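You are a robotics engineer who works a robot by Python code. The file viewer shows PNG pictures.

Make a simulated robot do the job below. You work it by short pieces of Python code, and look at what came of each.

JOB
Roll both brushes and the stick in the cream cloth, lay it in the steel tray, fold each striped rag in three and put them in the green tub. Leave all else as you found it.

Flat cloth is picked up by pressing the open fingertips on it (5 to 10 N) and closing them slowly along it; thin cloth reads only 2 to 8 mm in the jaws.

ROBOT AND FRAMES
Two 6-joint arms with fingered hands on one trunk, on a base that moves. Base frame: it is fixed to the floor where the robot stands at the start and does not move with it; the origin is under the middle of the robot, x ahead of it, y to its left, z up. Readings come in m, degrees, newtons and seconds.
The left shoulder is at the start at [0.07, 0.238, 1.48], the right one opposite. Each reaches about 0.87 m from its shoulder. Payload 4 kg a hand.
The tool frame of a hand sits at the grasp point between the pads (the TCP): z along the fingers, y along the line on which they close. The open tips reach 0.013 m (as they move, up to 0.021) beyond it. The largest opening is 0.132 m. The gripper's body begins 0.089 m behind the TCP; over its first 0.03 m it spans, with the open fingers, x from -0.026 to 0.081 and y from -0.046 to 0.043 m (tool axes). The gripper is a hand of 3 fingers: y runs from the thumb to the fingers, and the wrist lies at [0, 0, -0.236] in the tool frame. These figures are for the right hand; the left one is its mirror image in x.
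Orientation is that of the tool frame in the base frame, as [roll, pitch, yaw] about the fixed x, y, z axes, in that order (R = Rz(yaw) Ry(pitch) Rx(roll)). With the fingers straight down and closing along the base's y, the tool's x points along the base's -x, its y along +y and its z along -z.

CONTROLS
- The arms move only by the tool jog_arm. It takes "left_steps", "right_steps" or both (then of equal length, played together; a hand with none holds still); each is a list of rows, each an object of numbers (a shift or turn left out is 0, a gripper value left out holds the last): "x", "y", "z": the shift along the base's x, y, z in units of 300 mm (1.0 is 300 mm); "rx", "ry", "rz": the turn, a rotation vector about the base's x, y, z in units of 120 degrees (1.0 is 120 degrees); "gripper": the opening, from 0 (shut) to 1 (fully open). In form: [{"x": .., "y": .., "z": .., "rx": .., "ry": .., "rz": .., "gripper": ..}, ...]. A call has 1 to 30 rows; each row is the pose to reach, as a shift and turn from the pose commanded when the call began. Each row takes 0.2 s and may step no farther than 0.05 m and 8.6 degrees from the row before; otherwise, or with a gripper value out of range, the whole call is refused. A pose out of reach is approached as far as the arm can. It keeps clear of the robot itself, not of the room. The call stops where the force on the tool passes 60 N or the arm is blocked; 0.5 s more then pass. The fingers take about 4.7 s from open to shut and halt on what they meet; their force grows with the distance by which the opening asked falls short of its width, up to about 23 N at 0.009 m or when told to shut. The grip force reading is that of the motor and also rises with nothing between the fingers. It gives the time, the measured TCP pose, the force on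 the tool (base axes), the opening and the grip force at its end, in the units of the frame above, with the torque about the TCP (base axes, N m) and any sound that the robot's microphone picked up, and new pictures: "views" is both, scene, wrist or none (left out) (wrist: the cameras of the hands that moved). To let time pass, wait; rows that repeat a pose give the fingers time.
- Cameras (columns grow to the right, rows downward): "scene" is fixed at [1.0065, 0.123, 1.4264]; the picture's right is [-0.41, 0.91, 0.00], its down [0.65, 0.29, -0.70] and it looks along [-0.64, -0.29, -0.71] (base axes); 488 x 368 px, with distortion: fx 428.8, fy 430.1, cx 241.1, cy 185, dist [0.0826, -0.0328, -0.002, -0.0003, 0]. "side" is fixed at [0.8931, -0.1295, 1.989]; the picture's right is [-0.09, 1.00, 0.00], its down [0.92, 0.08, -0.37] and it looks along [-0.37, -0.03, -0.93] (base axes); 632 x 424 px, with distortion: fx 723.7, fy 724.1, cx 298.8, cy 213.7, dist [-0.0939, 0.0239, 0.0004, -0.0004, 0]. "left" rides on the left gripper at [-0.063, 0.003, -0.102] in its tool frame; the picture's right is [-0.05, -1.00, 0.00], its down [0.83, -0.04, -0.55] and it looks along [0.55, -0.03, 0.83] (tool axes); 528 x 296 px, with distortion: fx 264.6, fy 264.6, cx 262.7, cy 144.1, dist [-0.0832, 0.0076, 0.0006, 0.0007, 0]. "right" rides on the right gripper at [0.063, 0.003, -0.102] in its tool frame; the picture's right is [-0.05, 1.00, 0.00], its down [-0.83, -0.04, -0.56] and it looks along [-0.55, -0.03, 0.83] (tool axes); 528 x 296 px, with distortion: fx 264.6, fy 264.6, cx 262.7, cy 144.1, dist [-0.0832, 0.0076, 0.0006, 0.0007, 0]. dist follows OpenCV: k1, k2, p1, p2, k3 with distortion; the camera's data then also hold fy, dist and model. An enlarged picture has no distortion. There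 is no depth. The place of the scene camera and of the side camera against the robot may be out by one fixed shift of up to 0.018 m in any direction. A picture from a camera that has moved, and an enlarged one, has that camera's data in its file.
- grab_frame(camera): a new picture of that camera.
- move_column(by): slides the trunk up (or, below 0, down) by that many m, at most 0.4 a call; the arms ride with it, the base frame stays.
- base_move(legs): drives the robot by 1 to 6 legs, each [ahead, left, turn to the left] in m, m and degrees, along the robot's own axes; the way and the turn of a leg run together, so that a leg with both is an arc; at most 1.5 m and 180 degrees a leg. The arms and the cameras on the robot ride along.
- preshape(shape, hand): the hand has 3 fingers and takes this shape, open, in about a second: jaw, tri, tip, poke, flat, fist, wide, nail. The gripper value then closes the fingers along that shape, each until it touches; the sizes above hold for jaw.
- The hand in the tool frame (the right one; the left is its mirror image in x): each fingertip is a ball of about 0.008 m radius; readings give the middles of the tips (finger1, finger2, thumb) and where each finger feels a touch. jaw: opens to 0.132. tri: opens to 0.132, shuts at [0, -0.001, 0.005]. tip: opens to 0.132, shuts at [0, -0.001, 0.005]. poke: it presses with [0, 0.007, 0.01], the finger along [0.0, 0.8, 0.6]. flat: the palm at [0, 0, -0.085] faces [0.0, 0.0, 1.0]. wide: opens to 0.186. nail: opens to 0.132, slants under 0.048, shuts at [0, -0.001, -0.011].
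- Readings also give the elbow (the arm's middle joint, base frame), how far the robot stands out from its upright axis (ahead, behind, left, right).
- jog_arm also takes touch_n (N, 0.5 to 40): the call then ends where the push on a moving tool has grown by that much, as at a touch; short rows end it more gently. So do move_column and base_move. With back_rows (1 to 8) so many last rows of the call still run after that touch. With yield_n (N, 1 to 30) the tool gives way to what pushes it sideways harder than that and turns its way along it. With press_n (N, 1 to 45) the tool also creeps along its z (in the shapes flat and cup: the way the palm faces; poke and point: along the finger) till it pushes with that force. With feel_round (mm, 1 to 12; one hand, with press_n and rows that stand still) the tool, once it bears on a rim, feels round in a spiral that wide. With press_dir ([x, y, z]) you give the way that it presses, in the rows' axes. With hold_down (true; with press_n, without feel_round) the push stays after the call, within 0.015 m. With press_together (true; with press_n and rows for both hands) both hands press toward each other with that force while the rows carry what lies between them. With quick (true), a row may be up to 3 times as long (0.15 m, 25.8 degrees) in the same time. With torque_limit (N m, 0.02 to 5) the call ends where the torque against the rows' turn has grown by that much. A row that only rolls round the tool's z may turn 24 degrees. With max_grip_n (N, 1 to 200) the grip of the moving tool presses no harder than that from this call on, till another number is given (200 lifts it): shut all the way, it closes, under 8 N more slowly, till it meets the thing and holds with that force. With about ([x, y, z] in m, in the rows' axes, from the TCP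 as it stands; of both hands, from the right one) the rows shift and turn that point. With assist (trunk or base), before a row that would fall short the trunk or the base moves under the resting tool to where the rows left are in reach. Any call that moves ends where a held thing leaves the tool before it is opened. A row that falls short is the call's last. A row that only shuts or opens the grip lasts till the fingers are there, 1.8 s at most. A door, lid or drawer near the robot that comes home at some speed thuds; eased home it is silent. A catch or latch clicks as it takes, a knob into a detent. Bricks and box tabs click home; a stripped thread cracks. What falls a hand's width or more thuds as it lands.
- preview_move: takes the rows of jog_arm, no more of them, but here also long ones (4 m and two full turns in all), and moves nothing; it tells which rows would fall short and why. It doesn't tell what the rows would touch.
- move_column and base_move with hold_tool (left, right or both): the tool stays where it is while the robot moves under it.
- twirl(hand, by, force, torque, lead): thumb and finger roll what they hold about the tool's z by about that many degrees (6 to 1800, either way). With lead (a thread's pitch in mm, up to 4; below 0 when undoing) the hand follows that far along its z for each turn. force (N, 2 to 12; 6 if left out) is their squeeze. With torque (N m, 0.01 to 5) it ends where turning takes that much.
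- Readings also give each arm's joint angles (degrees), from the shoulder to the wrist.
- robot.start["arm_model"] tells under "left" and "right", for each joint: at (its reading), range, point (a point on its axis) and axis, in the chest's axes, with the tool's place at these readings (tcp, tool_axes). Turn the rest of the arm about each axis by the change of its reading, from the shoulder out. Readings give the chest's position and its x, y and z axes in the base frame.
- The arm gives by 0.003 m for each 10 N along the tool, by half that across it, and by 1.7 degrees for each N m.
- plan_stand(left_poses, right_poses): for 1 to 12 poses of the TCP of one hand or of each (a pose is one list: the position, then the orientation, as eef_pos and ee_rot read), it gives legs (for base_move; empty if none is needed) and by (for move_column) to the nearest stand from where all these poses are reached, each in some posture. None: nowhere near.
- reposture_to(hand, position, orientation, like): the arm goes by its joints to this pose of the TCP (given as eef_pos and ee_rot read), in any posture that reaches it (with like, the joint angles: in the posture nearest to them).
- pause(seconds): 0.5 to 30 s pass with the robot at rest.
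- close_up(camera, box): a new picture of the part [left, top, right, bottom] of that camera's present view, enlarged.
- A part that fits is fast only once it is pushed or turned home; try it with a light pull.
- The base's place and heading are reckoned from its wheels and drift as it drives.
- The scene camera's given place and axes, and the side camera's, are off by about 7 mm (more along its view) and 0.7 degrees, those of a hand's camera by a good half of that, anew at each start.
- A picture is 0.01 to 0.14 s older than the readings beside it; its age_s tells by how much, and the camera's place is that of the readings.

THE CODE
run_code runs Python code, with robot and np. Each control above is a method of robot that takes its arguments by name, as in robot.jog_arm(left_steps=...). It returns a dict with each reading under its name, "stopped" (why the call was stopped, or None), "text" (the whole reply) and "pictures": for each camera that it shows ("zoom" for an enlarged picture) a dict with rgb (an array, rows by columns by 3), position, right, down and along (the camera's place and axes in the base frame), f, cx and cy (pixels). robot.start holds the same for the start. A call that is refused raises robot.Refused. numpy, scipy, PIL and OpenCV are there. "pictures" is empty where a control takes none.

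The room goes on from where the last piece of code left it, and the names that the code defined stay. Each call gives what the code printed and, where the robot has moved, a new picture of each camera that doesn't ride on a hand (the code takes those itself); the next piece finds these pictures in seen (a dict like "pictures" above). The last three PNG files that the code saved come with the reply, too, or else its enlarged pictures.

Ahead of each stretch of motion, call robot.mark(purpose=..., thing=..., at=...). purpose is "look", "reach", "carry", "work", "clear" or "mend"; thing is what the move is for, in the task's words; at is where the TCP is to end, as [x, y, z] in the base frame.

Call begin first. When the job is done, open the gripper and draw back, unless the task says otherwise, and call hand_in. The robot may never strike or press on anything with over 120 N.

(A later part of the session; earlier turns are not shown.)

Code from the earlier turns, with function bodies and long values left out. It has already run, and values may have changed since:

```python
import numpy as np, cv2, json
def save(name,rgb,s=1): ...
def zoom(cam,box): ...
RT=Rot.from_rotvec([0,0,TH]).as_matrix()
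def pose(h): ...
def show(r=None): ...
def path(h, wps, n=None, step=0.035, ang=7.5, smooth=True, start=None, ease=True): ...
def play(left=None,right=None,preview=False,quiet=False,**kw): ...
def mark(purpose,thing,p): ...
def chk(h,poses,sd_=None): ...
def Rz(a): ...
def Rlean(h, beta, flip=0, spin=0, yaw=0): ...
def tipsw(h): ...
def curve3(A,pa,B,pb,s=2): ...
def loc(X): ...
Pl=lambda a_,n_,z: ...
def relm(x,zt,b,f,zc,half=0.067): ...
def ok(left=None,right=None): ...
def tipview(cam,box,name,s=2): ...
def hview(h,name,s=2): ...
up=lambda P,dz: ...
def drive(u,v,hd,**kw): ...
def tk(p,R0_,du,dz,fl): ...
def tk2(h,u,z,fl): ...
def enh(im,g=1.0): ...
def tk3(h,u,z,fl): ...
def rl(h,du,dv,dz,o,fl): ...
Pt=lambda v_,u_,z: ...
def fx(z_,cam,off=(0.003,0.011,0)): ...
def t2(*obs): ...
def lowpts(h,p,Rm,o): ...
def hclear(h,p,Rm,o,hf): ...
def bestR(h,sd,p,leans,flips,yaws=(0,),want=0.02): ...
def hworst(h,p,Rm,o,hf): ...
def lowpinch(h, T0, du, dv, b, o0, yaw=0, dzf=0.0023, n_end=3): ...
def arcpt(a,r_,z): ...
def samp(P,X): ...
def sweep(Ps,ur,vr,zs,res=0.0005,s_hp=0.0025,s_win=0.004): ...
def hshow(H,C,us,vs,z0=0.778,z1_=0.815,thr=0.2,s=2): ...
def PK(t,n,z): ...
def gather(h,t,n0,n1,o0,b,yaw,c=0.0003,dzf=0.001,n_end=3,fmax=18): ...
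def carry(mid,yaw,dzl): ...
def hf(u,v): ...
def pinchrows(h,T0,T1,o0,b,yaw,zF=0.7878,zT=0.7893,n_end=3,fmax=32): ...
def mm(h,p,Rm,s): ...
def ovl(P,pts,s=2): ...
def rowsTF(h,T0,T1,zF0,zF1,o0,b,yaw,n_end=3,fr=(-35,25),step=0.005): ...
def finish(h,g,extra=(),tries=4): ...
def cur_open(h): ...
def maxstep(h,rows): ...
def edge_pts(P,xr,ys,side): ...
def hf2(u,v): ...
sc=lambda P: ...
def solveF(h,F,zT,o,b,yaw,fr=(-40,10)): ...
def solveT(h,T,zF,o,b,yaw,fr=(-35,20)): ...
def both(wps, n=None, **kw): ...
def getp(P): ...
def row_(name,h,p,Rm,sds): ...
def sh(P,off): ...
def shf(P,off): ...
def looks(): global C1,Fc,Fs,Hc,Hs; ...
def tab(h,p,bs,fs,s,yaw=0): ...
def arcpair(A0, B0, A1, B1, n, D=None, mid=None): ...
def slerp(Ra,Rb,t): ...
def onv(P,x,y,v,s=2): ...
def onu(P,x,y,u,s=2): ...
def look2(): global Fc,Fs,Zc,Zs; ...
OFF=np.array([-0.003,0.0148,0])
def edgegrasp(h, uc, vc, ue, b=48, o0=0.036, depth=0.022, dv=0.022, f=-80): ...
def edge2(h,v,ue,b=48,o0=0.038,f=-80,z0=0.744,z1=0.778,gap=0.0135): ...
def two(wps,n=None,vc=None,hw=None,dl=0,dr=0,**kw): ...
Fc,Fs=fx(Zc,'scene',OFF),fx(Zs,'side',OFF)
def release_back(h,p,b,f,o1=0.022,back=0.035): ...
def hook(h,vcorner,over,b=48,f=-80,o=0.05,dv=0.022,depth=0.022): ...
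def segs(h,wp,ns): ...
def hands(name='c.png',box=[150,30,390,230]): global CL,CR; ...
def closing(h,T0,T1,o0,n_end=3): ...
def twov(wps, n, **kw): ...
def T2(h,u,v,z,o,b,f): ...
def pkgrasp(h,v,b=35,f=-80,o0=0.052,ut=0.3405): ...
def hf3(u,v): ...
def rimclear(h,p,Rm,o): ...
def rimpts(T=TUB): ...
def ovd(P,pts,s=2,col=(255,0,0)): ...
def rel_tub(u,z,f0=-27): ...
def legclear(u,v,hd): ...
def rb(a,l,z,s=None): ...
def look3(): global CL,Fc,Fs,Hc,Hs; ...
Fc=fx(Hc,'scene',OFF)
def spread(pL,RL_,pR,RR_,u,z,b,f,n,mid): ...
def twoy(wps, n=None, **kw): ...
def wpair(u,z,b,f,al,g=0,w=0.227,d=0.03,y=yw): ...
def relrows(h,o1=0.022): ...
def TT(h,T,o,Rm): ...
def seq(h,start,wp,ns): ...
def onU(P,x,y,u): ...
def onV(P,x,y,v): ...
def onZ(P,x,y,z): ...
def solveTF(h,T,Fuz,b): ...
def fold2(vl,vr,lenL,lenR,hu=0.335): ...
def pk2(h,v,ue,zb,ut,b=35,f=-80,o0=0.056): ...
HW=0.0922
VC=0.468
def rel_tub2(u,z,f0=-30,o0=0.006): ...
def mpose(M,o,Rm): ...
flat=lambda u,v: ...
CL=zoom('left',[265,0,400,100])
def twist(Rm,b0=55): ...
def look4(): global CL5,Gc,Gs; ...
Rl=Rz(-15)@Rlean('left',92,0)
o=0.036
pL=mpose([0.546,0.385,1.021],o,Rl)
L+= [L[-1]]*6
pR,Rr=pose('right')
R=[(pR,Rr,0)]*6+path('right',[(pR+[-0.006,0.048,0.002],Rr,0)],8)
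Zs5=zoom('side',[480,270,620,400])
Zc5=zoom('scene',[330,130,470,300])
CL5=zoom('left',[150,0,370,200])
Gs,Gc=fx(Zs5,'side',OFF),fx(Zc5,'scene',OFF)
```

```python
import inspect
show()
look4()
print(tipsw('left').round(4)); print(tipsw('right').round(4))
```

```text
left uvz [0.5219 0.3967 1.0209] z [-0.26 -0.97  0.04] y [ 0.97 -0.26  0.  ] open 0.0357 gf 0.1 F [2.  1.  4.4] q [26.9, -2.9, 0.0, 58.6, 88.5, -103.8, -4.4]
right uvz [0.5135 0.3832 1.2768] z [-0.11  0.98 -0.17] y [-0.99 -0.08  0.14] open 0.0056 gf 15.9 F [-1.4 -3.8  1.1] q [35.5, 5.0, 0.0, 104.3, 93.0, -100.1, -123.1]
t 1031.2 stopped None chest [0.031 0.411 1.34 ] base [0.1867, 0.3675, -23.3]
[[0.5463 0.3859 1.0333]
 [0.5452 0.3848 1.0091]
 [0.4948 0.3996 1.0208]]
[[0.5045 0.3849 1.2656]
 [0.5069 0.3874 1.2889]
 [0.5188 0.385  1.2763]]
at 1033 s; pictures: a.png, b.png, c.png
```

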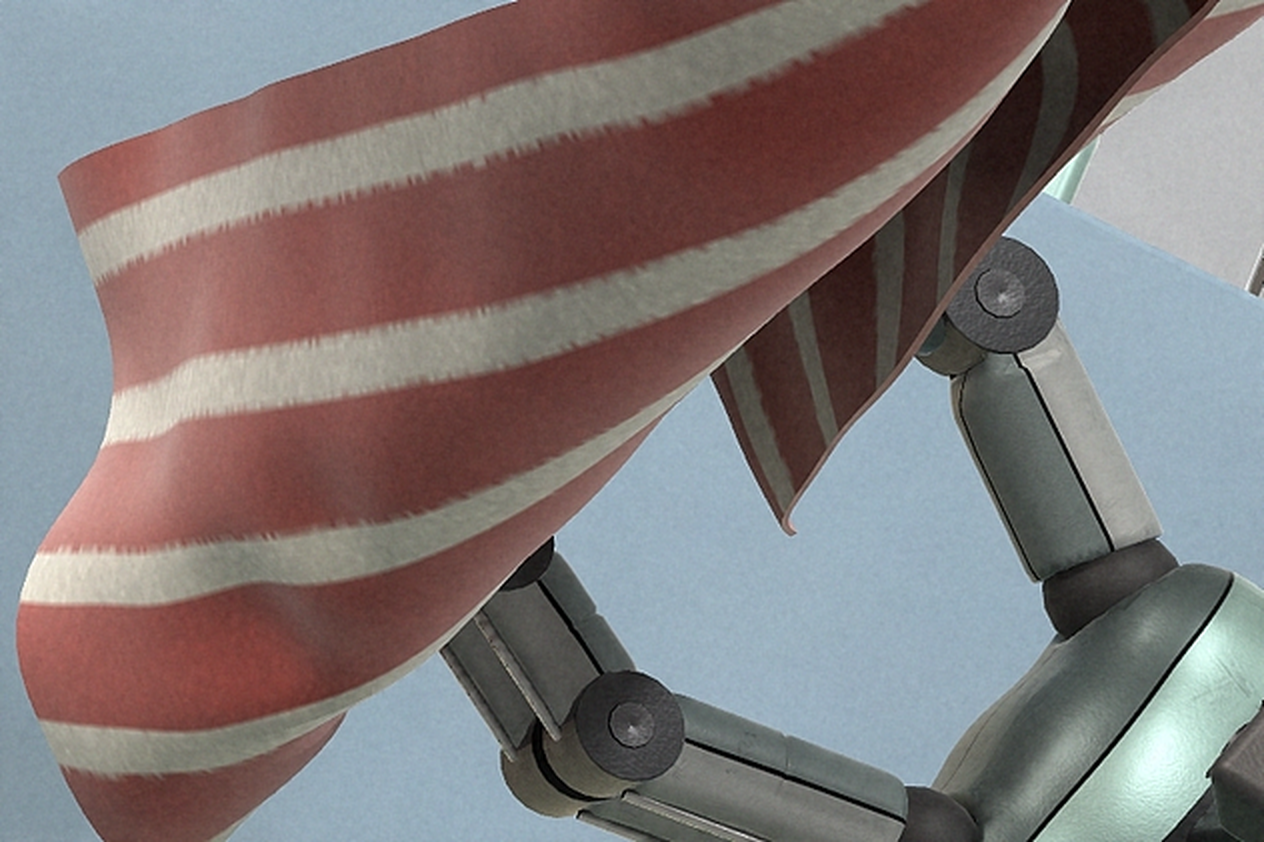

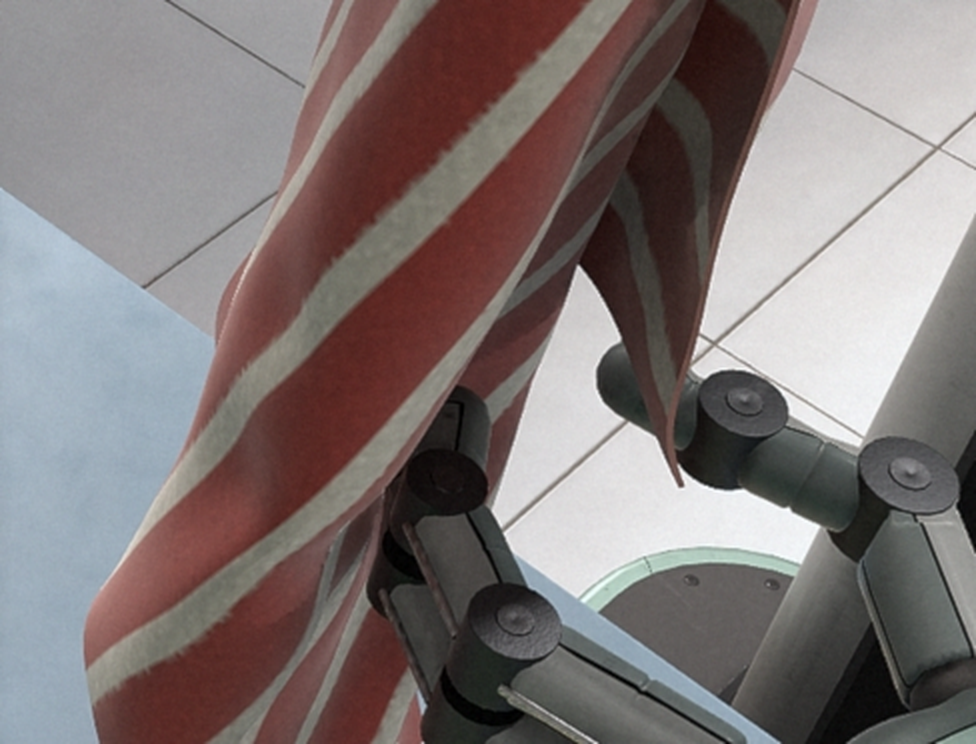

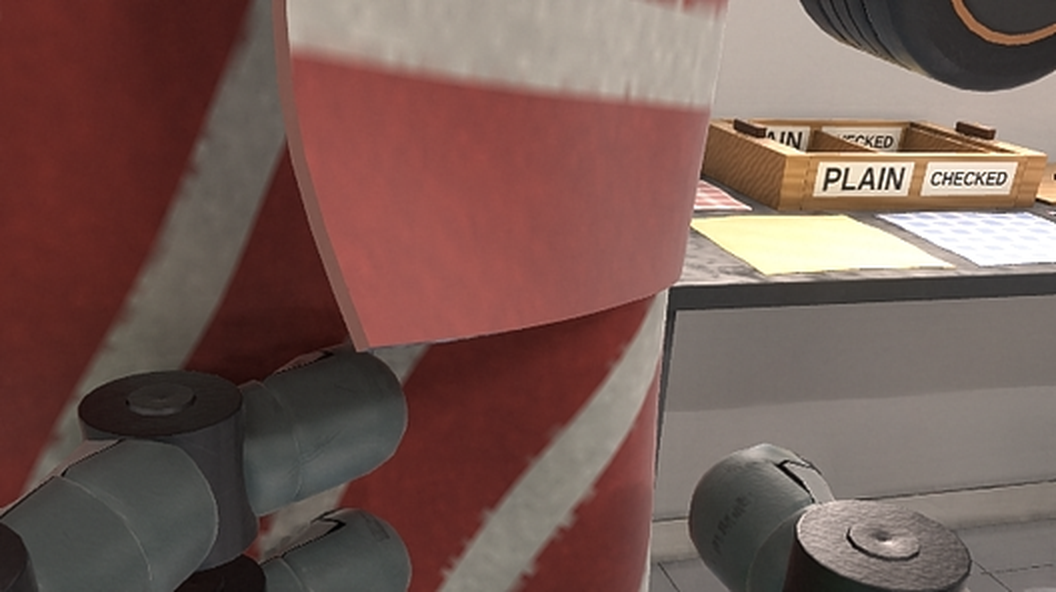

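```python
print([ (j['range']) for j in robot.start['arm_model']['left']['joints']] if 'joints' in robot.start['arm_model']['left'] else robot.start['arm_model']['left'])
for yaw in(-15,-22,-30):
    print(yaw,[(b,chk('left',[(np.array([0.527,0.41,1.072]),Rz(yaw)@Rlean('left',b,0))])) for b in(92,100,106,112,120)])
```

```text
{'at': [38.2, -10.78, 0.0, 54.96, -8.42, -93.56, 96.17], 'range': [[-66.0, 170.0], [-23.0, 147.0], [0.0, 0.0], [2.0, 144.0], [-164.0, 164.0], [-115.0, 115.0], [-172.0, 172.0]], 'point': [[0.0667, 0.1699, 0.0004], [0.0667, 0.2397, 0.0003], [0.1253, 0.2216, -0.0738], [0.2855, 0.1794, -0.2281], [0.3871, 0.1639, -0.251], [0.5999, 0.1409, -0.237], [0.6, 0.1408, -0.292]], 'axis': [[0.0, -1.0, 0.0014], [0.7845, 0.0008, 0.6202], [0.0, 0.0, 0.0], [-0.116, -0.9821, 0.1481], [-0.9921, 0.1073, -0.0654], [-0.1077, -0.9942, 0.002], [-0.003, 0.0023, 1.0]], 'slides': [False, False, False, False, False, False, False], 'tcp': [0.6006, 0.1404, -0.4733], 'tool_axes': [[-1.0, 0.0002, -0.003], [0.0002, 1.0, -0.0023], [0.003, -0.0023, -1.0]]}
-15 [(92, (0.043, 'wrist', 0)), (100, (0.043, 'wrist', 0)), (106, (0.039, 'far', 0)), (112, (0.026, 'far', 0)), (120, (0.011, 'far', 0))]
-22 [(92, (0.017, 'wrist', 0)), (100, (0.016, 'wrist', 0)), (106, (0.012, 'wrist', 0)), (112, (0.005, 'far', 0)), (120, (-0.009, 'far', 0))]
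-30 [(92, (-0.01, 'wrist', 0)), (100, (-0.012, 'wrist', 0)), (106, (-0.009, 'far', 0)), (112, (-0.018, 'far', 0)), (120, (-0.03, 'far', 0))]
at 1033 s; pictures: none, as the robot has not moved
```

```python
Rg=Rz(-15)@Rlean('left',106,0)
tg=np.array([0.5265,0.408,1.071])
mark('reach','red striped rag, second corner',tg)
rows=segs('left',[(np.array([0.5228,0.399,1.048]),Rz(-15)@Rlean('left',99,0),0.036/.132),(tg,Rg,0.036/.132)],[2,2])
print(chk('left',rows))
r=play(left=rows); look4(); print(tipsw('left').round(4))
```

```text
(0.038, 'far', 3)
left uvz [0.5267 0.4076 1.0713] z [-0.25 -0.93  0.28] y [ 0.97 -0.26 -0.  ] open 0.0357 gf 0.1 F [2.4 0.6 4.6] q [27.7, -2.6, 0.0, 56.1, 102.9, -104.9, -2.1]
right uvz [0.5134 0.3828 1.2767] z [-0.11  0.98 -0.17] y [-0.99 -0.08  0.14] open 0.0056 gf 15.8 F [-1.5 -3.8  0.9] q [35.5, 5.0, 0.0, 104.3, 93.0, -100.1, -123.1]
t 1033.7 stopped None chest [0.031 0.411 1.34 ] base [0.1867, 0.3675, -23.3]
  | left joints allow a turn about the tool's z of: [170.0, -170.0]
[[0.552  0.3998 1.0841]
 [0.5492 0.3931 1.061 ]
 [0.4997 0.4107 1.0724]]
at 1034 s; pictures: scene, side, a.png, b.png, c.png
```

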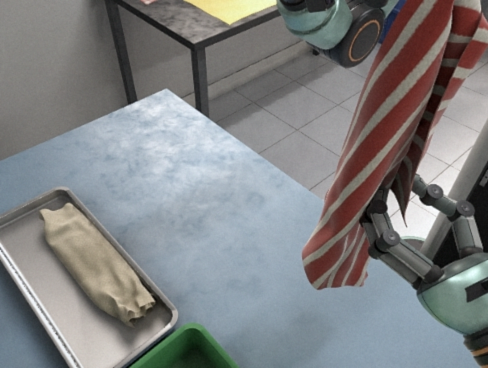

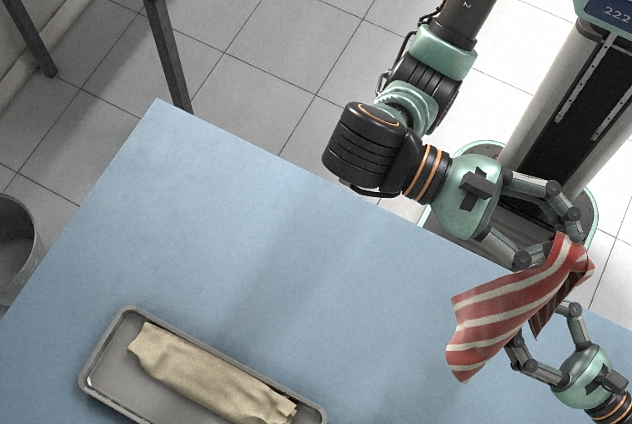

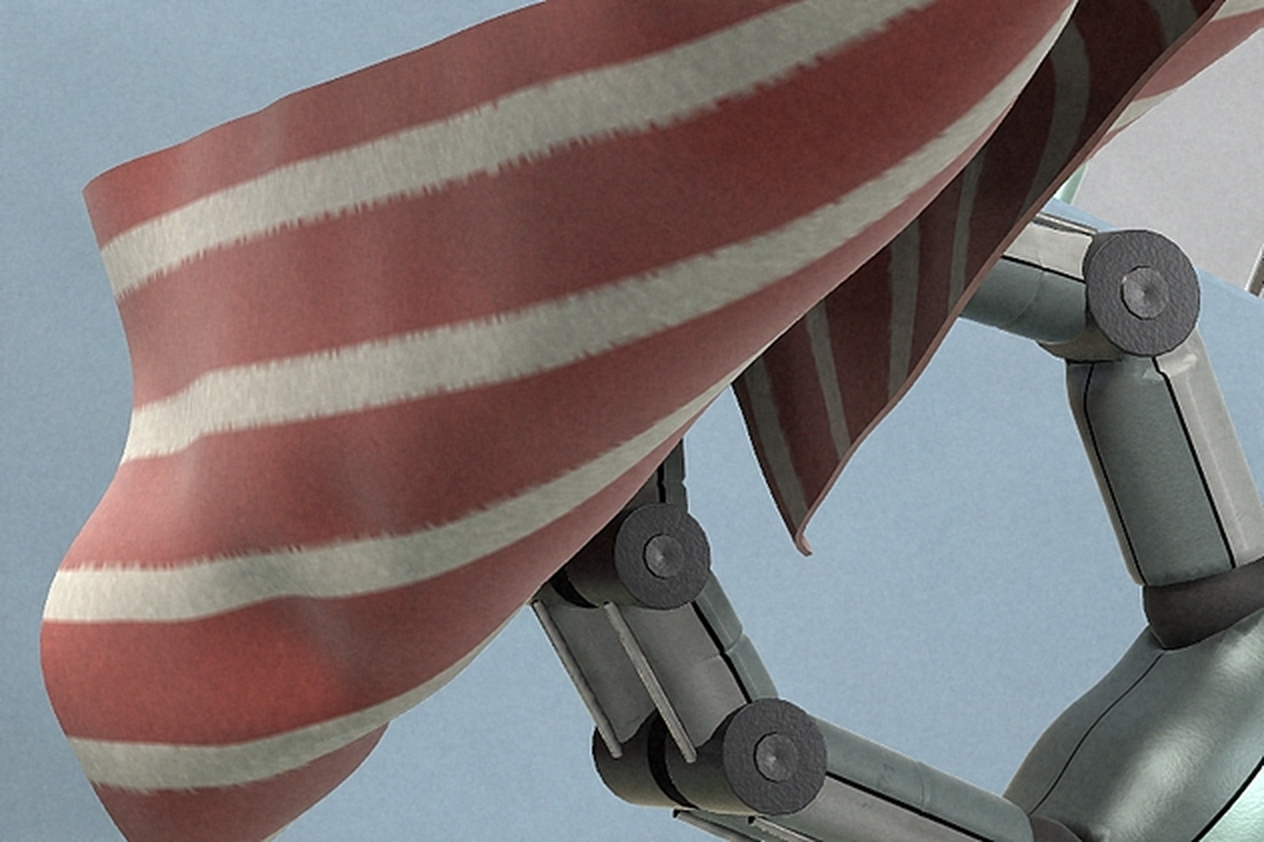

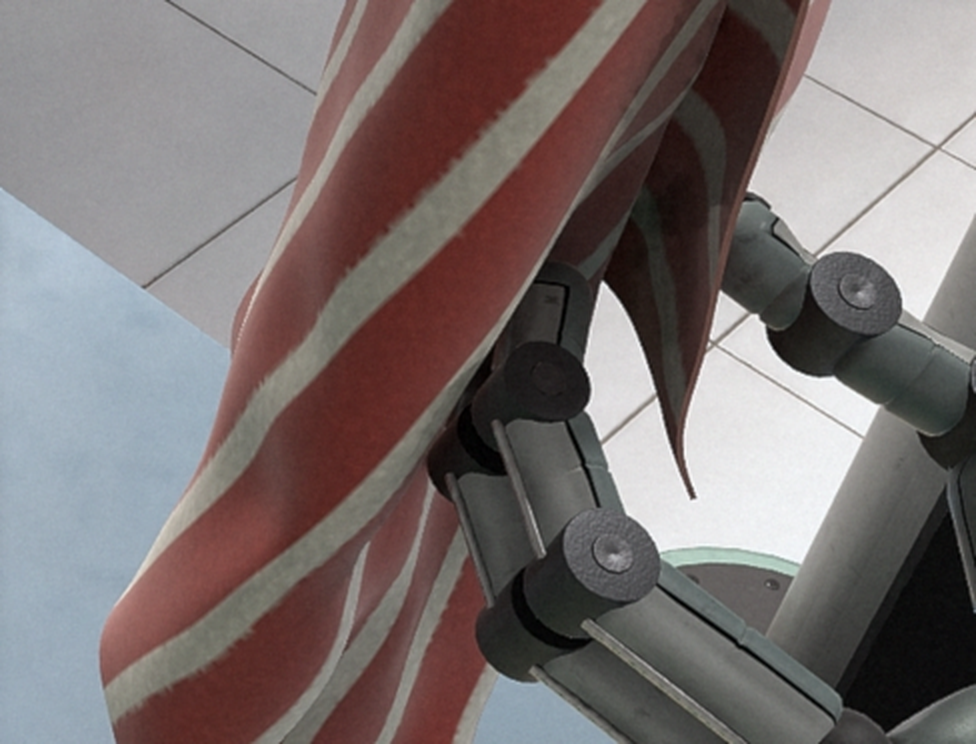

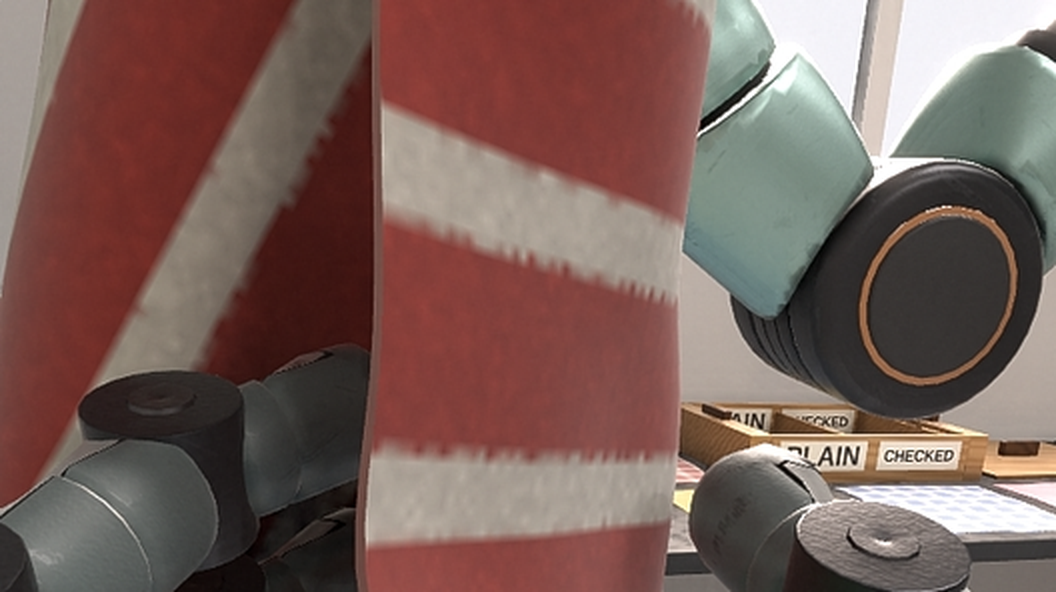

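```python
print(t2((Gs,808,553),(Gc,693,497)))
tg2=np.array([0.5285,0.4165,1.0715])
mark('reach','red striped rag, second corner',tg2)
p0,_=pose('left'); rows=[]
for i,o in enumerate([0.0304,0.0248,0.0192,0.0136,0.008,0.0024,0,0]):
    t=min((i+1)/4,1); rows.append((p0+(tg2-p0)*t,Rg,o/.132))
r=play(left=rows); look4(); print(tipsw('left').round(4))
```

```text
(array([0.5474, 0.4367, 1.0581]), array([0.0002, 0.0002]))
left uvz [0.5286 0.4162 1.0713] z [-0.25 -0.93  0.27] y [ 0.97 -0.26 -0.  ] open 0.0081 gf 16.5 F [2.5 0.6 4.4] q [28.1, -1.6, 0.0, 55.8, 103.3, -105.4, -2.1]
right uvz [0.5134 0.3828 1.2767] z [-0.11  0.98 -0.17] y [-0.99 -0.08  0.14] open 0.0056 gf 15.4 F [-1.5 -3.7  0.8] q [35.5, 5.0, 0.0, 104.3, 93.0, -100.1, -123.1]
t 1035.7 stopped None chest [0.031 0.411 1.34 ] base [0.1867, 0.3675, -23.3]
  | left joints allow a turn about the tool's z of: [170.0, -170.0]
[[0.5363 0.4147 1.0838]
 [0.5341 0.4086 1.0613]
 [0.5231 0.417  1.0719]]
at 1036 s; pictures: scene, side, a.png, b.png, c.png
```

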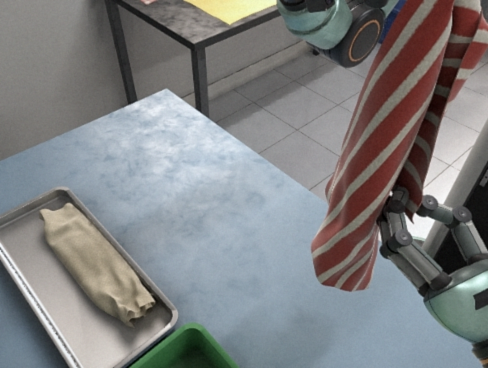

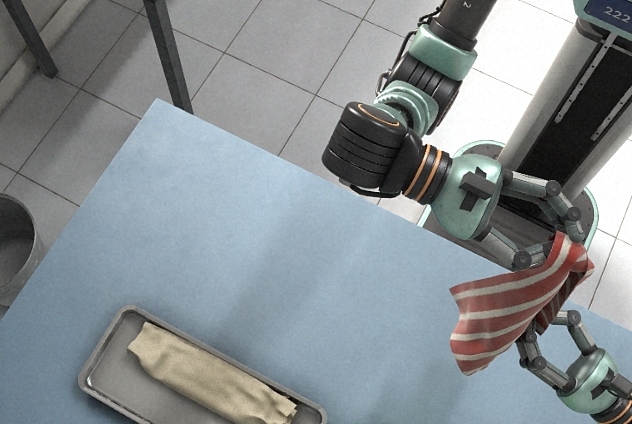

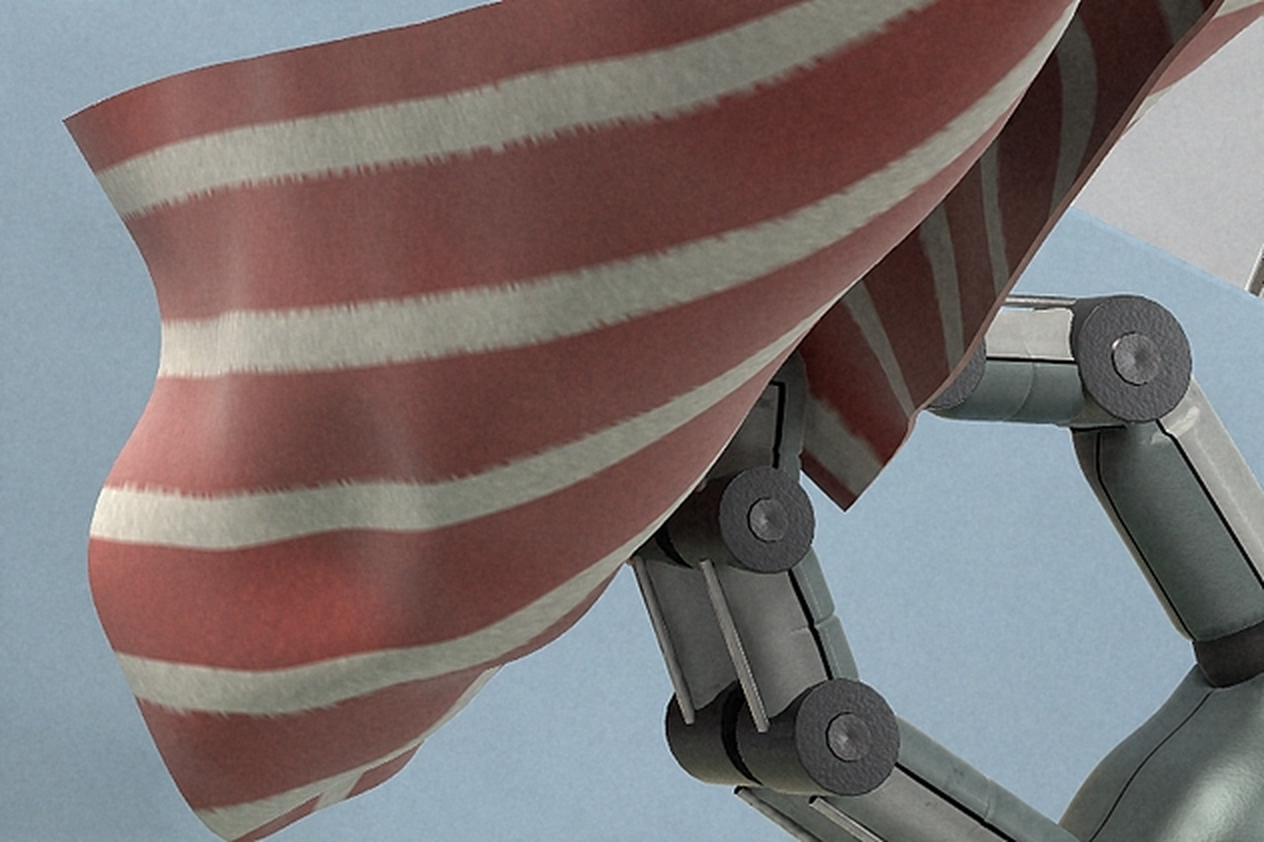

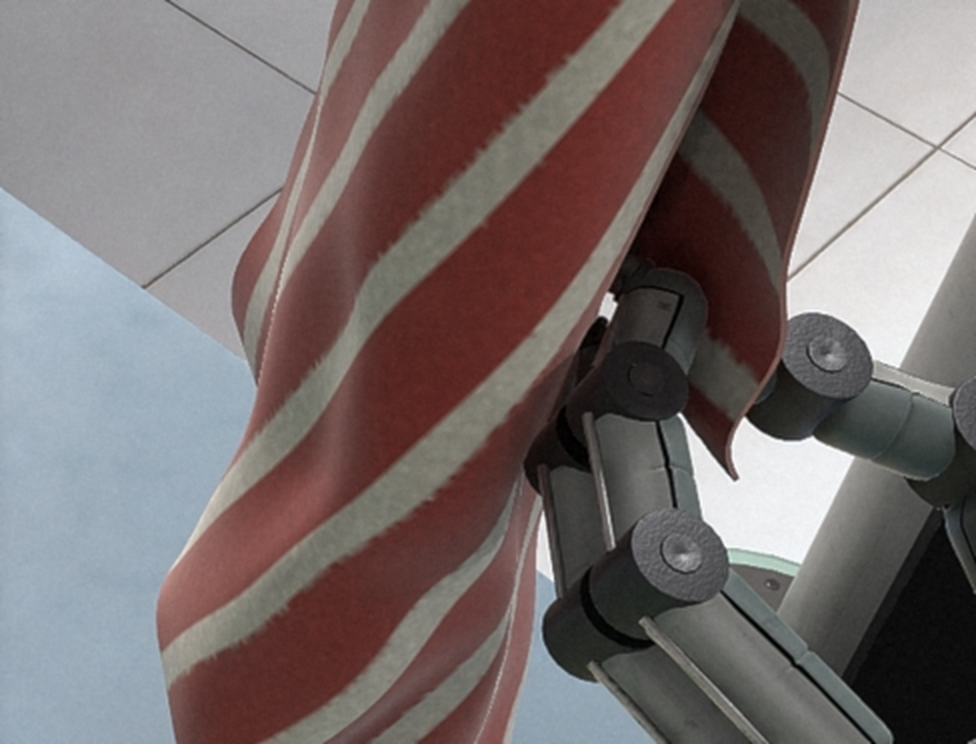

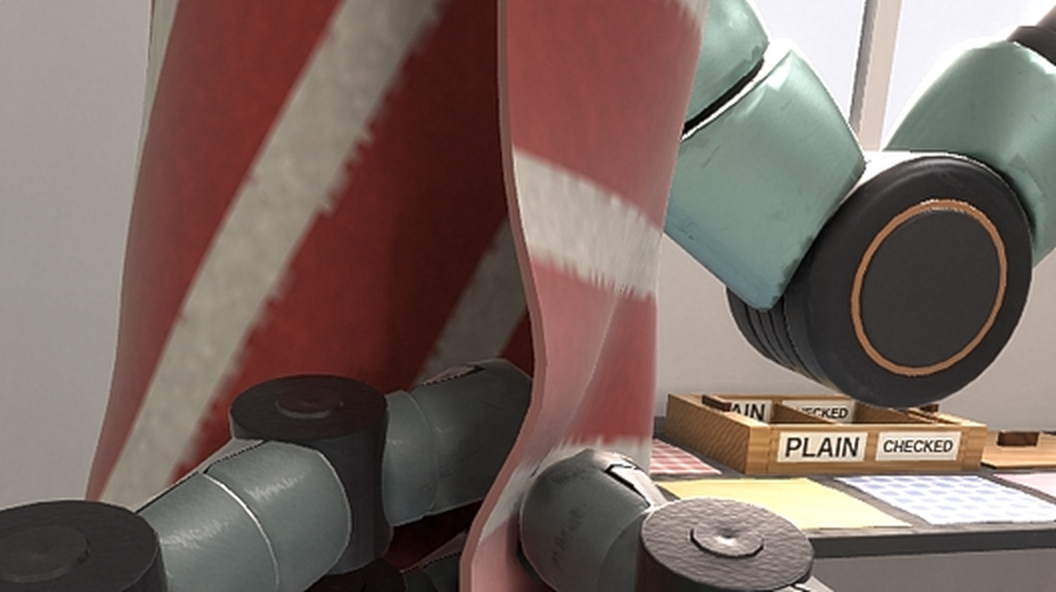

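```python
Za=zoom('side',[500,205,632,345]); Zb=zoom('scene',[340,0,488,240]); CR=zoom('right',[0,0,528,296])
save('a.png',Za['rgb'],2); save('b.png',Zb['rgb'],2); save('c.png',CR['rgb'],2)
print(RT.T@np.array(CR['position']),RT.T@np.array(CR['right']),RT.T@np.array(CR['down']),RT.T@np.array(CR['along']))
```

```text
[0.51297429 0.27102698 1.2327    ] [-0.97945687 -0.0744308   0.1876    ] [ 0.2017771  -0.38856949  0.899     ] [0.00596189 0.91845379 0.3956    ]
at 1037 s; pictures: a.png, b.png, c.png
```

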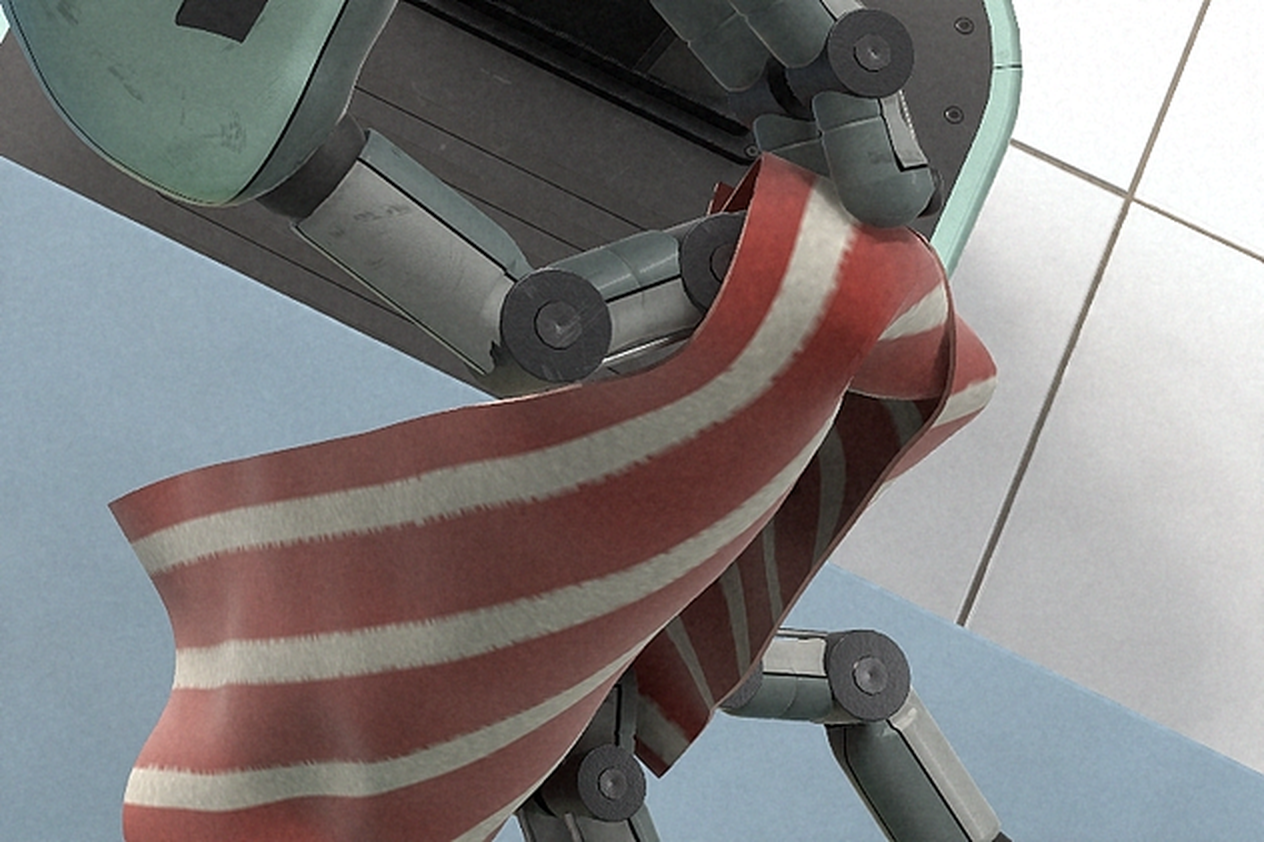

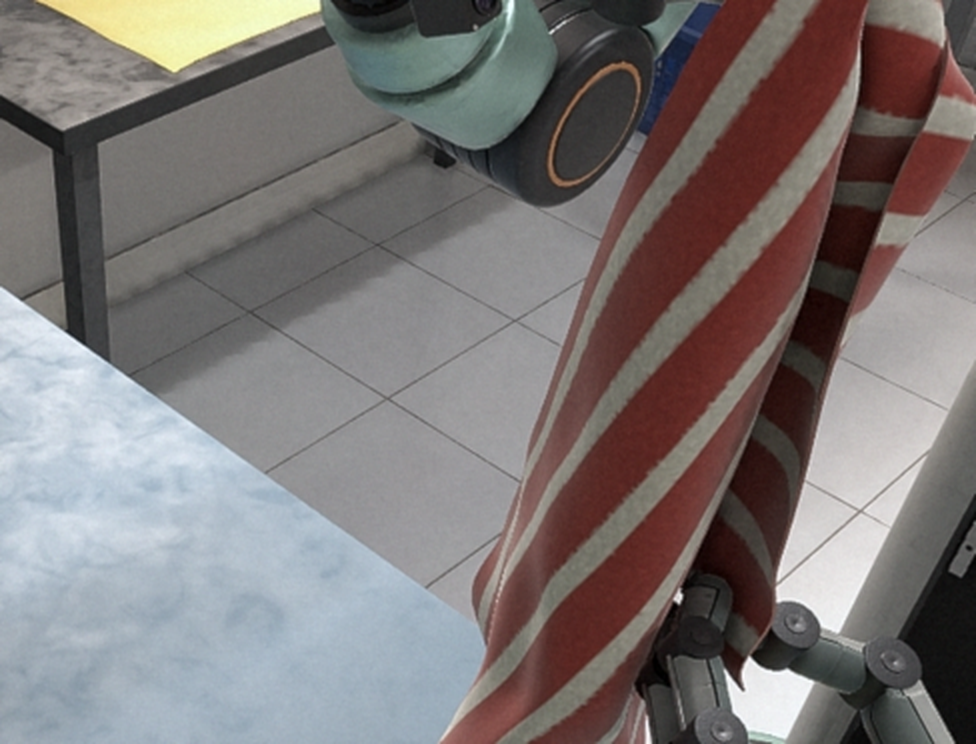

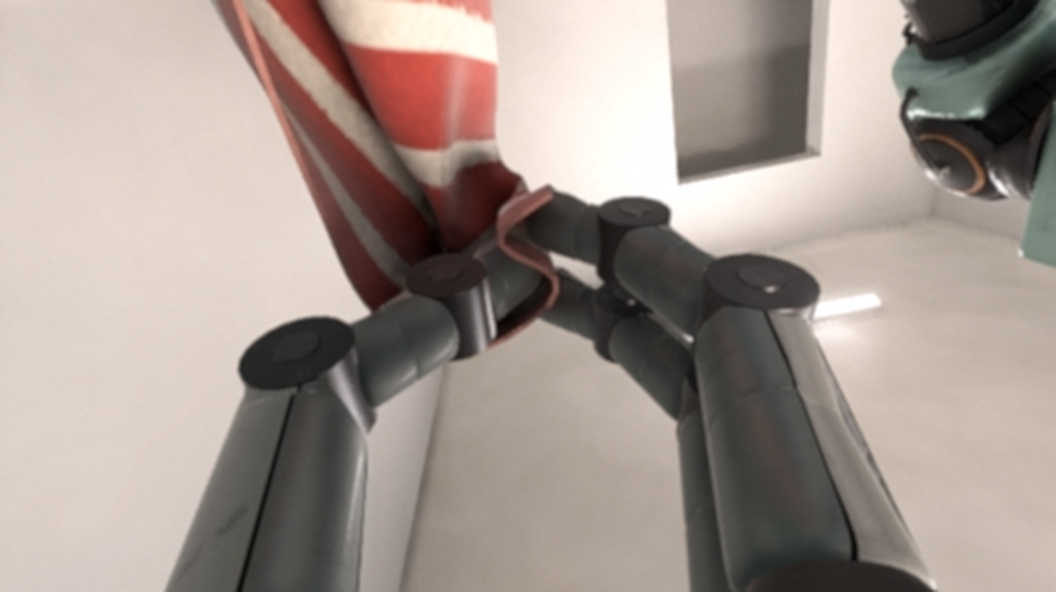

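```python
print(VC,HW)
VC=0.418;HW=0.11
pL,_=pose('left');pR,_=pose('right')
n=26
A=arcpair(pL,pR,[0.52,VC+HW,1.2],[0.52,VC-HW,1.2],n,mid=[0,0,0.045])
def lin(a,b,t): return a+(b-a)*t
w=np.ones(n);w[0]=w[-1]=0.5; ts=np.cumsum(w)/w.sum()
Lr=[(a,Rz(lin(-15,0,t))@Rlean('left',lin(106,52,t),lin(0,-15,t)),0) for a,b_,t in A]
Rr=[(b_,Rz(lin(5,0,s))@Rlean('right',lin(100,76,s),lin(-172,-15,s)),0) for (a,b_,t),s in zip(A,ts)]
print(chk('left',Lr),chk('right',Rr),maxstep('left',Lr),maxstep('right',Rr))
print([round(np.linalg.norm(a[0]-b[0]),3) for a,b in zip(Lr,Rr)])
play(Lr,Rr,preview=True)
```

```text
0.468 0.0922
(0.029, 'wrist', 25) (0.058, 'ring', 19) (0.011, 2.99) (0.0095, 6.39)
[np.float64(0.208), np.float64(0.208), np.float64(0.207), np.float64(0.206), np.float64(0.205), np.float64(0.204), np.float64(0.204), np.float64(0.203), np.float64(0.202), np.float64(0.202), np.float64(0.202), np.float64(0.202), np.float64(0.202), np.float64(0.203), np.float64(0.204), np.float64(0.205), np.float64(0.207), np.float64(0.208), np.float64(0.21), np.float64(0.212), np.float64(0.214), np.float64(0.215), np.float64(0.217), np.float64(0.218), np.float64(0.219), np.float64(0.22)]
every row is in reach
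left fingertips at the last pose, as now bent (base frame): [[0.689, 0.265, 1.209], [0.698, 0.277, 1.191], [0.683, 0.278, 1.198]]
right fingertips at the last pose, as now bent (base frame): [[0.606, 0.08, 1.212], [0.609, 0.071, 1.19], [0.596, 0.078, 1.198]]
at 1037 s; pictures: scene, side
```

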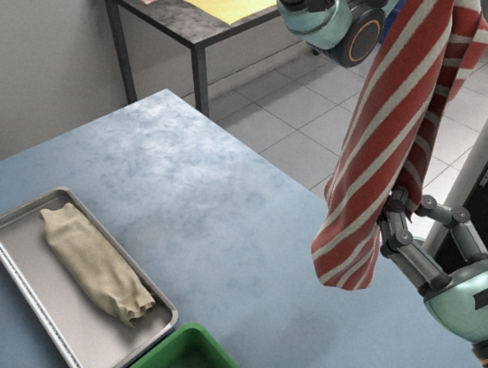

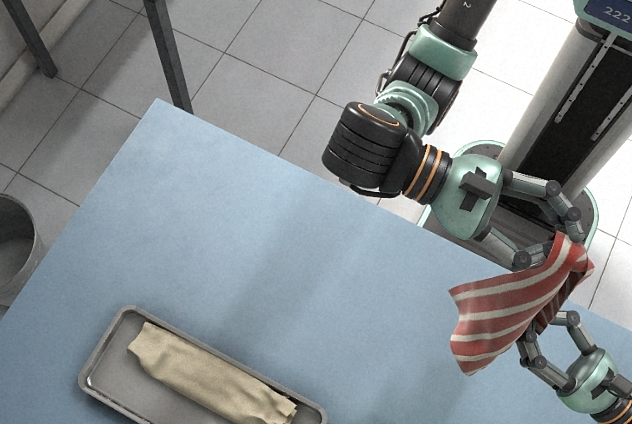

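```python
mark('work','red striped rag (spread it between the hands)',Lr[-1][0])
r=play(Lr,Rr)
Za=zoom('side',[400,170,632,424]); Zb=zoom('scene',[240,0,488,368]); hands()
save('a.png',Za['rgb'],2); save('b.png',Zb['rgb'],2)
```

```text
left uvz [0.5197 0.5286 1.2004] z [ 0.16 -0.79 -0.6 ] y [ 0.97 -0.    0.26] open 0.0015 gf 16.2 F [1.3 1.1 2.8] q [31.8, 17.9, 0.0, 115.9, 77.5, -107.5, 38.8]
right uvz [0.5199 0.3082 1.1997] z [ 0.06  0.97 -0.23] y [ 0.97 -0.    0.26] open 0.0031 gf 15.7 F [-1.7 -3.2  1.1] q [22.6, 22.5, 0.0, 108.0, 98.6, -88.7, 25.1]
t 1042.6 stopped None chest [0.031 0.411 1.34 ] base [0.1867, 0.3675, -23.3]
  | left joints allow a turn about the tool's z of: [210.0, -130.0]
  | right joints allow a turn about the tool's z of: [140.0, -190.0]
at 1043 s; pictures: scene, side, c.png, a.png, b.png
```

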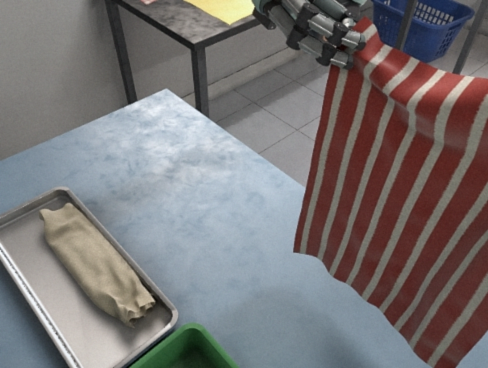

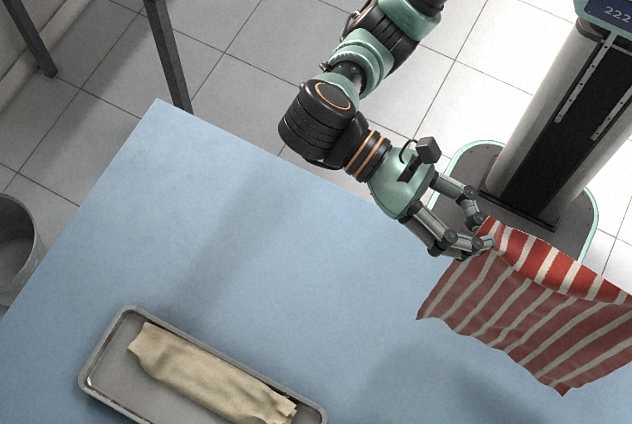

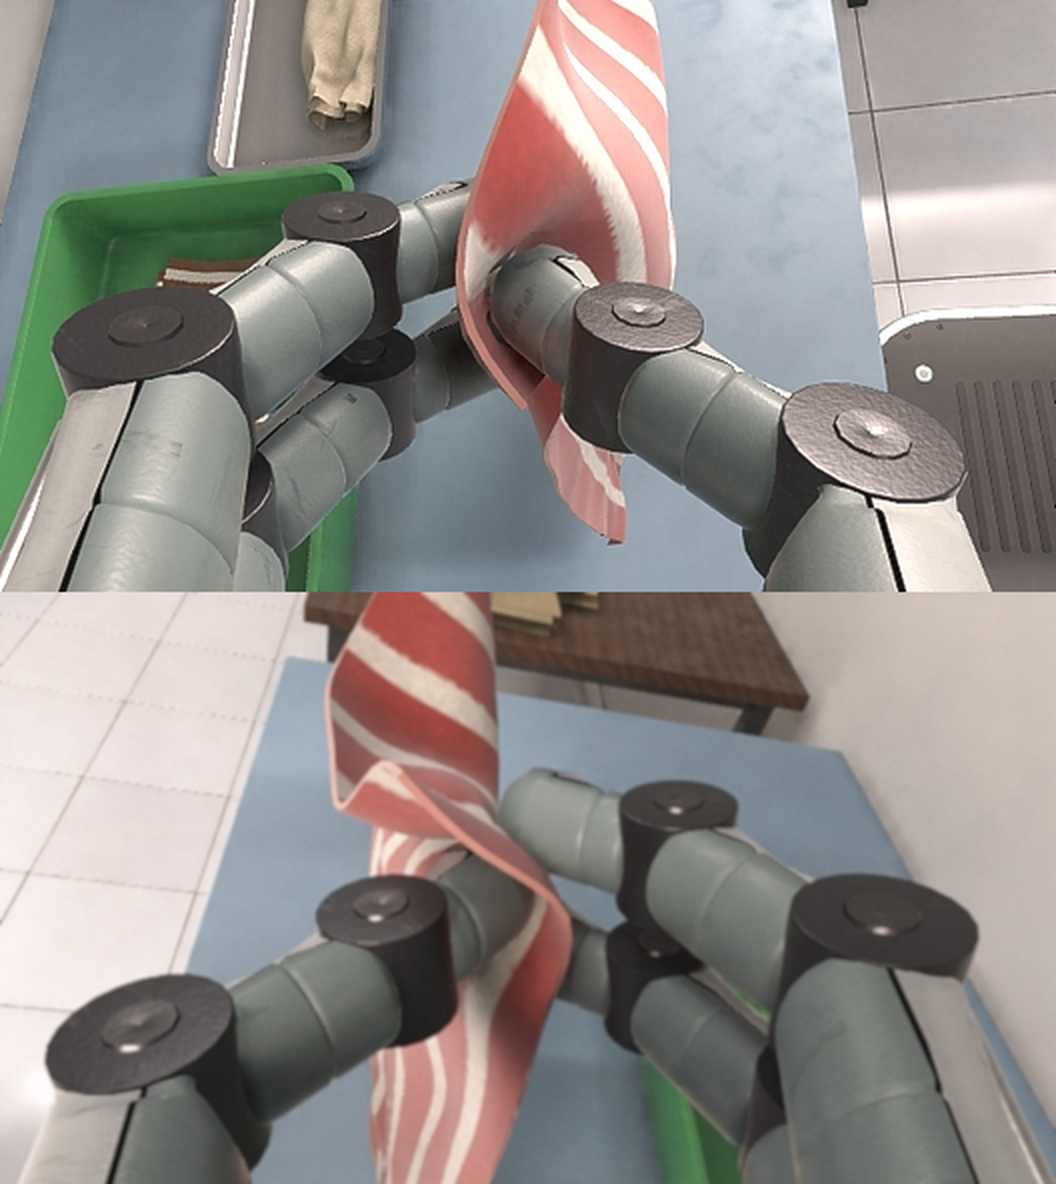

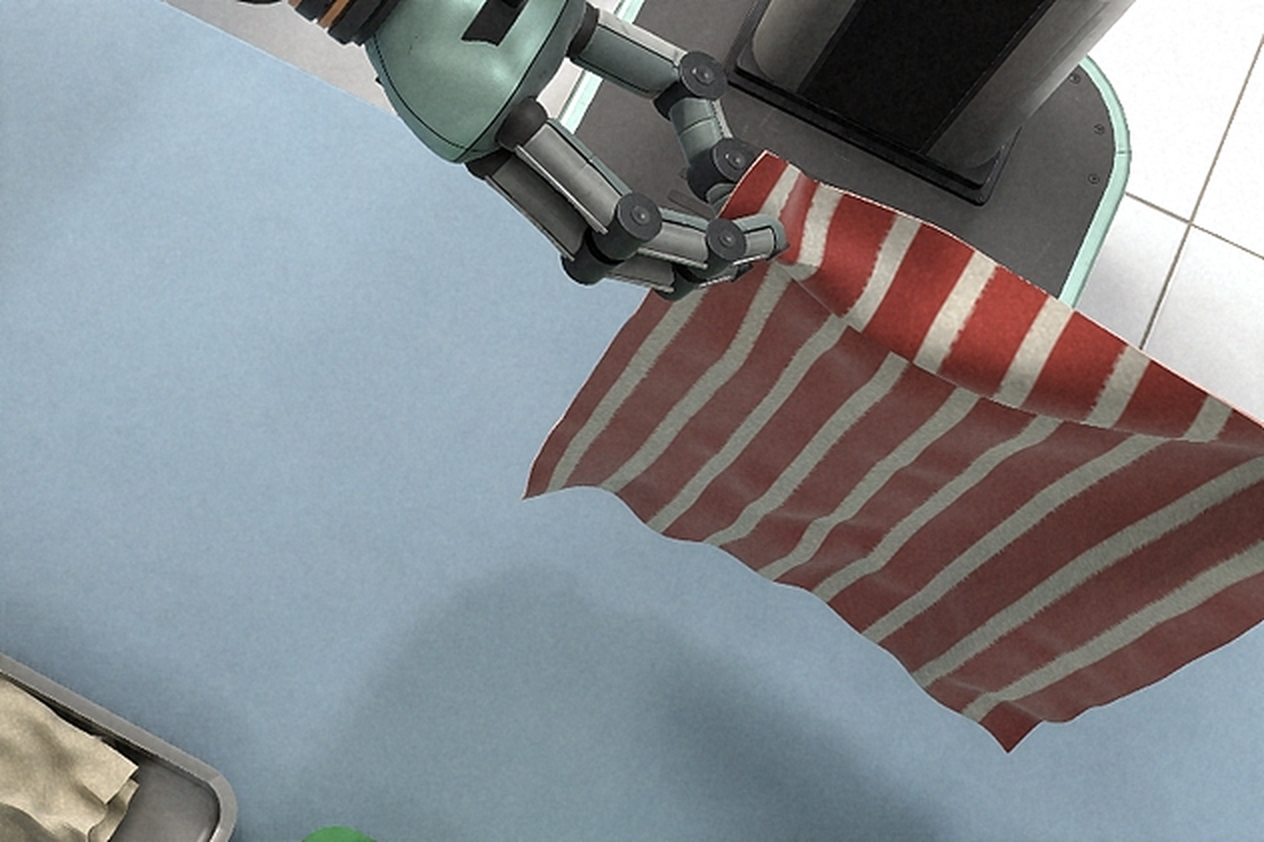

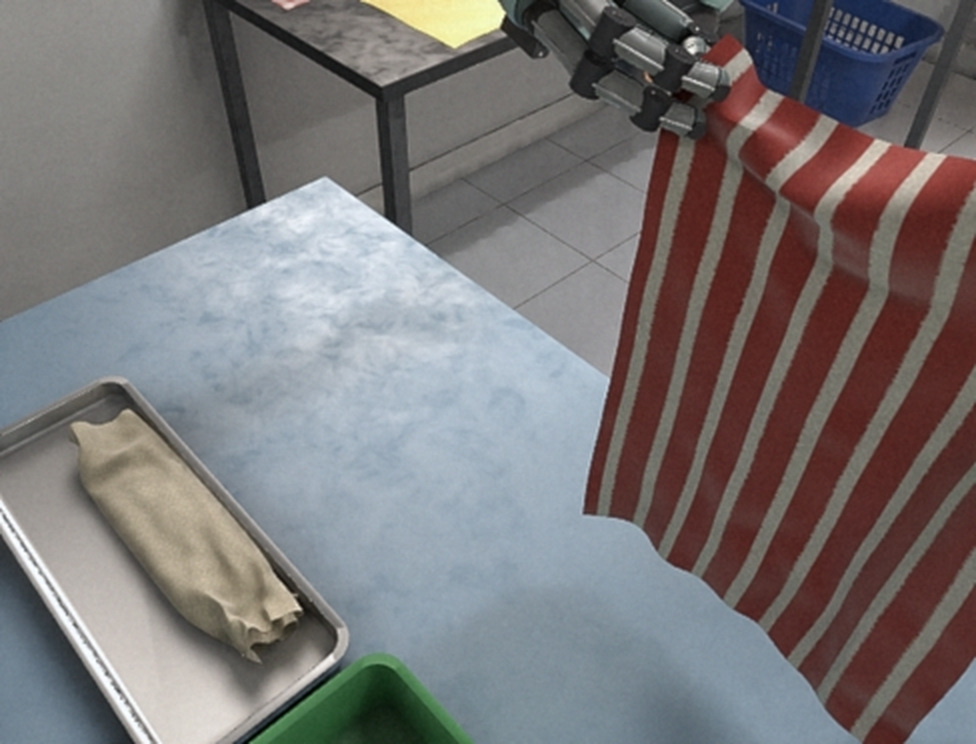

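```python
Fs_,Fc_=fx(Za,'side',OFF),fx(Zb,'scene',OFF)
print('bottom right',t2((Fs_,524,498),(Fc_,584,513)))
print('bottom left on u=.52',onU(Fs_,1008,752,0.52), onU(Fs_,1008,752,0.51))
print('C1?',t2((Fs_,764,151),(Fc_,727,37)))
for a,b in [((909,218),(828,118)),((984,256),(880,144)),((1062,302),(935,155))]:
    print(t2((Fs_,*a),(Fc_,*b)))
CLf=zoom('left',[0,0,528,296]);CRf=zoom('right',[0,0,528,296])
save('c.png',np.vstack([CLf['rgb'],CRf['rgb']]),2)
Zc3=zoom('scene',[330,250,488,368]); save('a.png',Zc3['rgb'],2)
```

```text
bottom right (array([0.5422, 0.2929, 0.8563]), array([0.0004, 0.0004]))
bottom left on u=.52 [0.52   0.565  0.7739] [0.51   0.5739 0.7389]
C1? (array([0.4951, 0.3033, 1.2219]), array([0., 0.]))
(array([0.4822, 0.3601, 1.1967]), array([0.0002, 0.0002]))
(array([0.4823, 0.3889, 1.1952]), array([0.0004, 0.0004]))
(array([0.4905, 0.417 , 1.2055]), array([0.0006, 0.0006]))
at 1044 s; pictures: c.png, a.png
```

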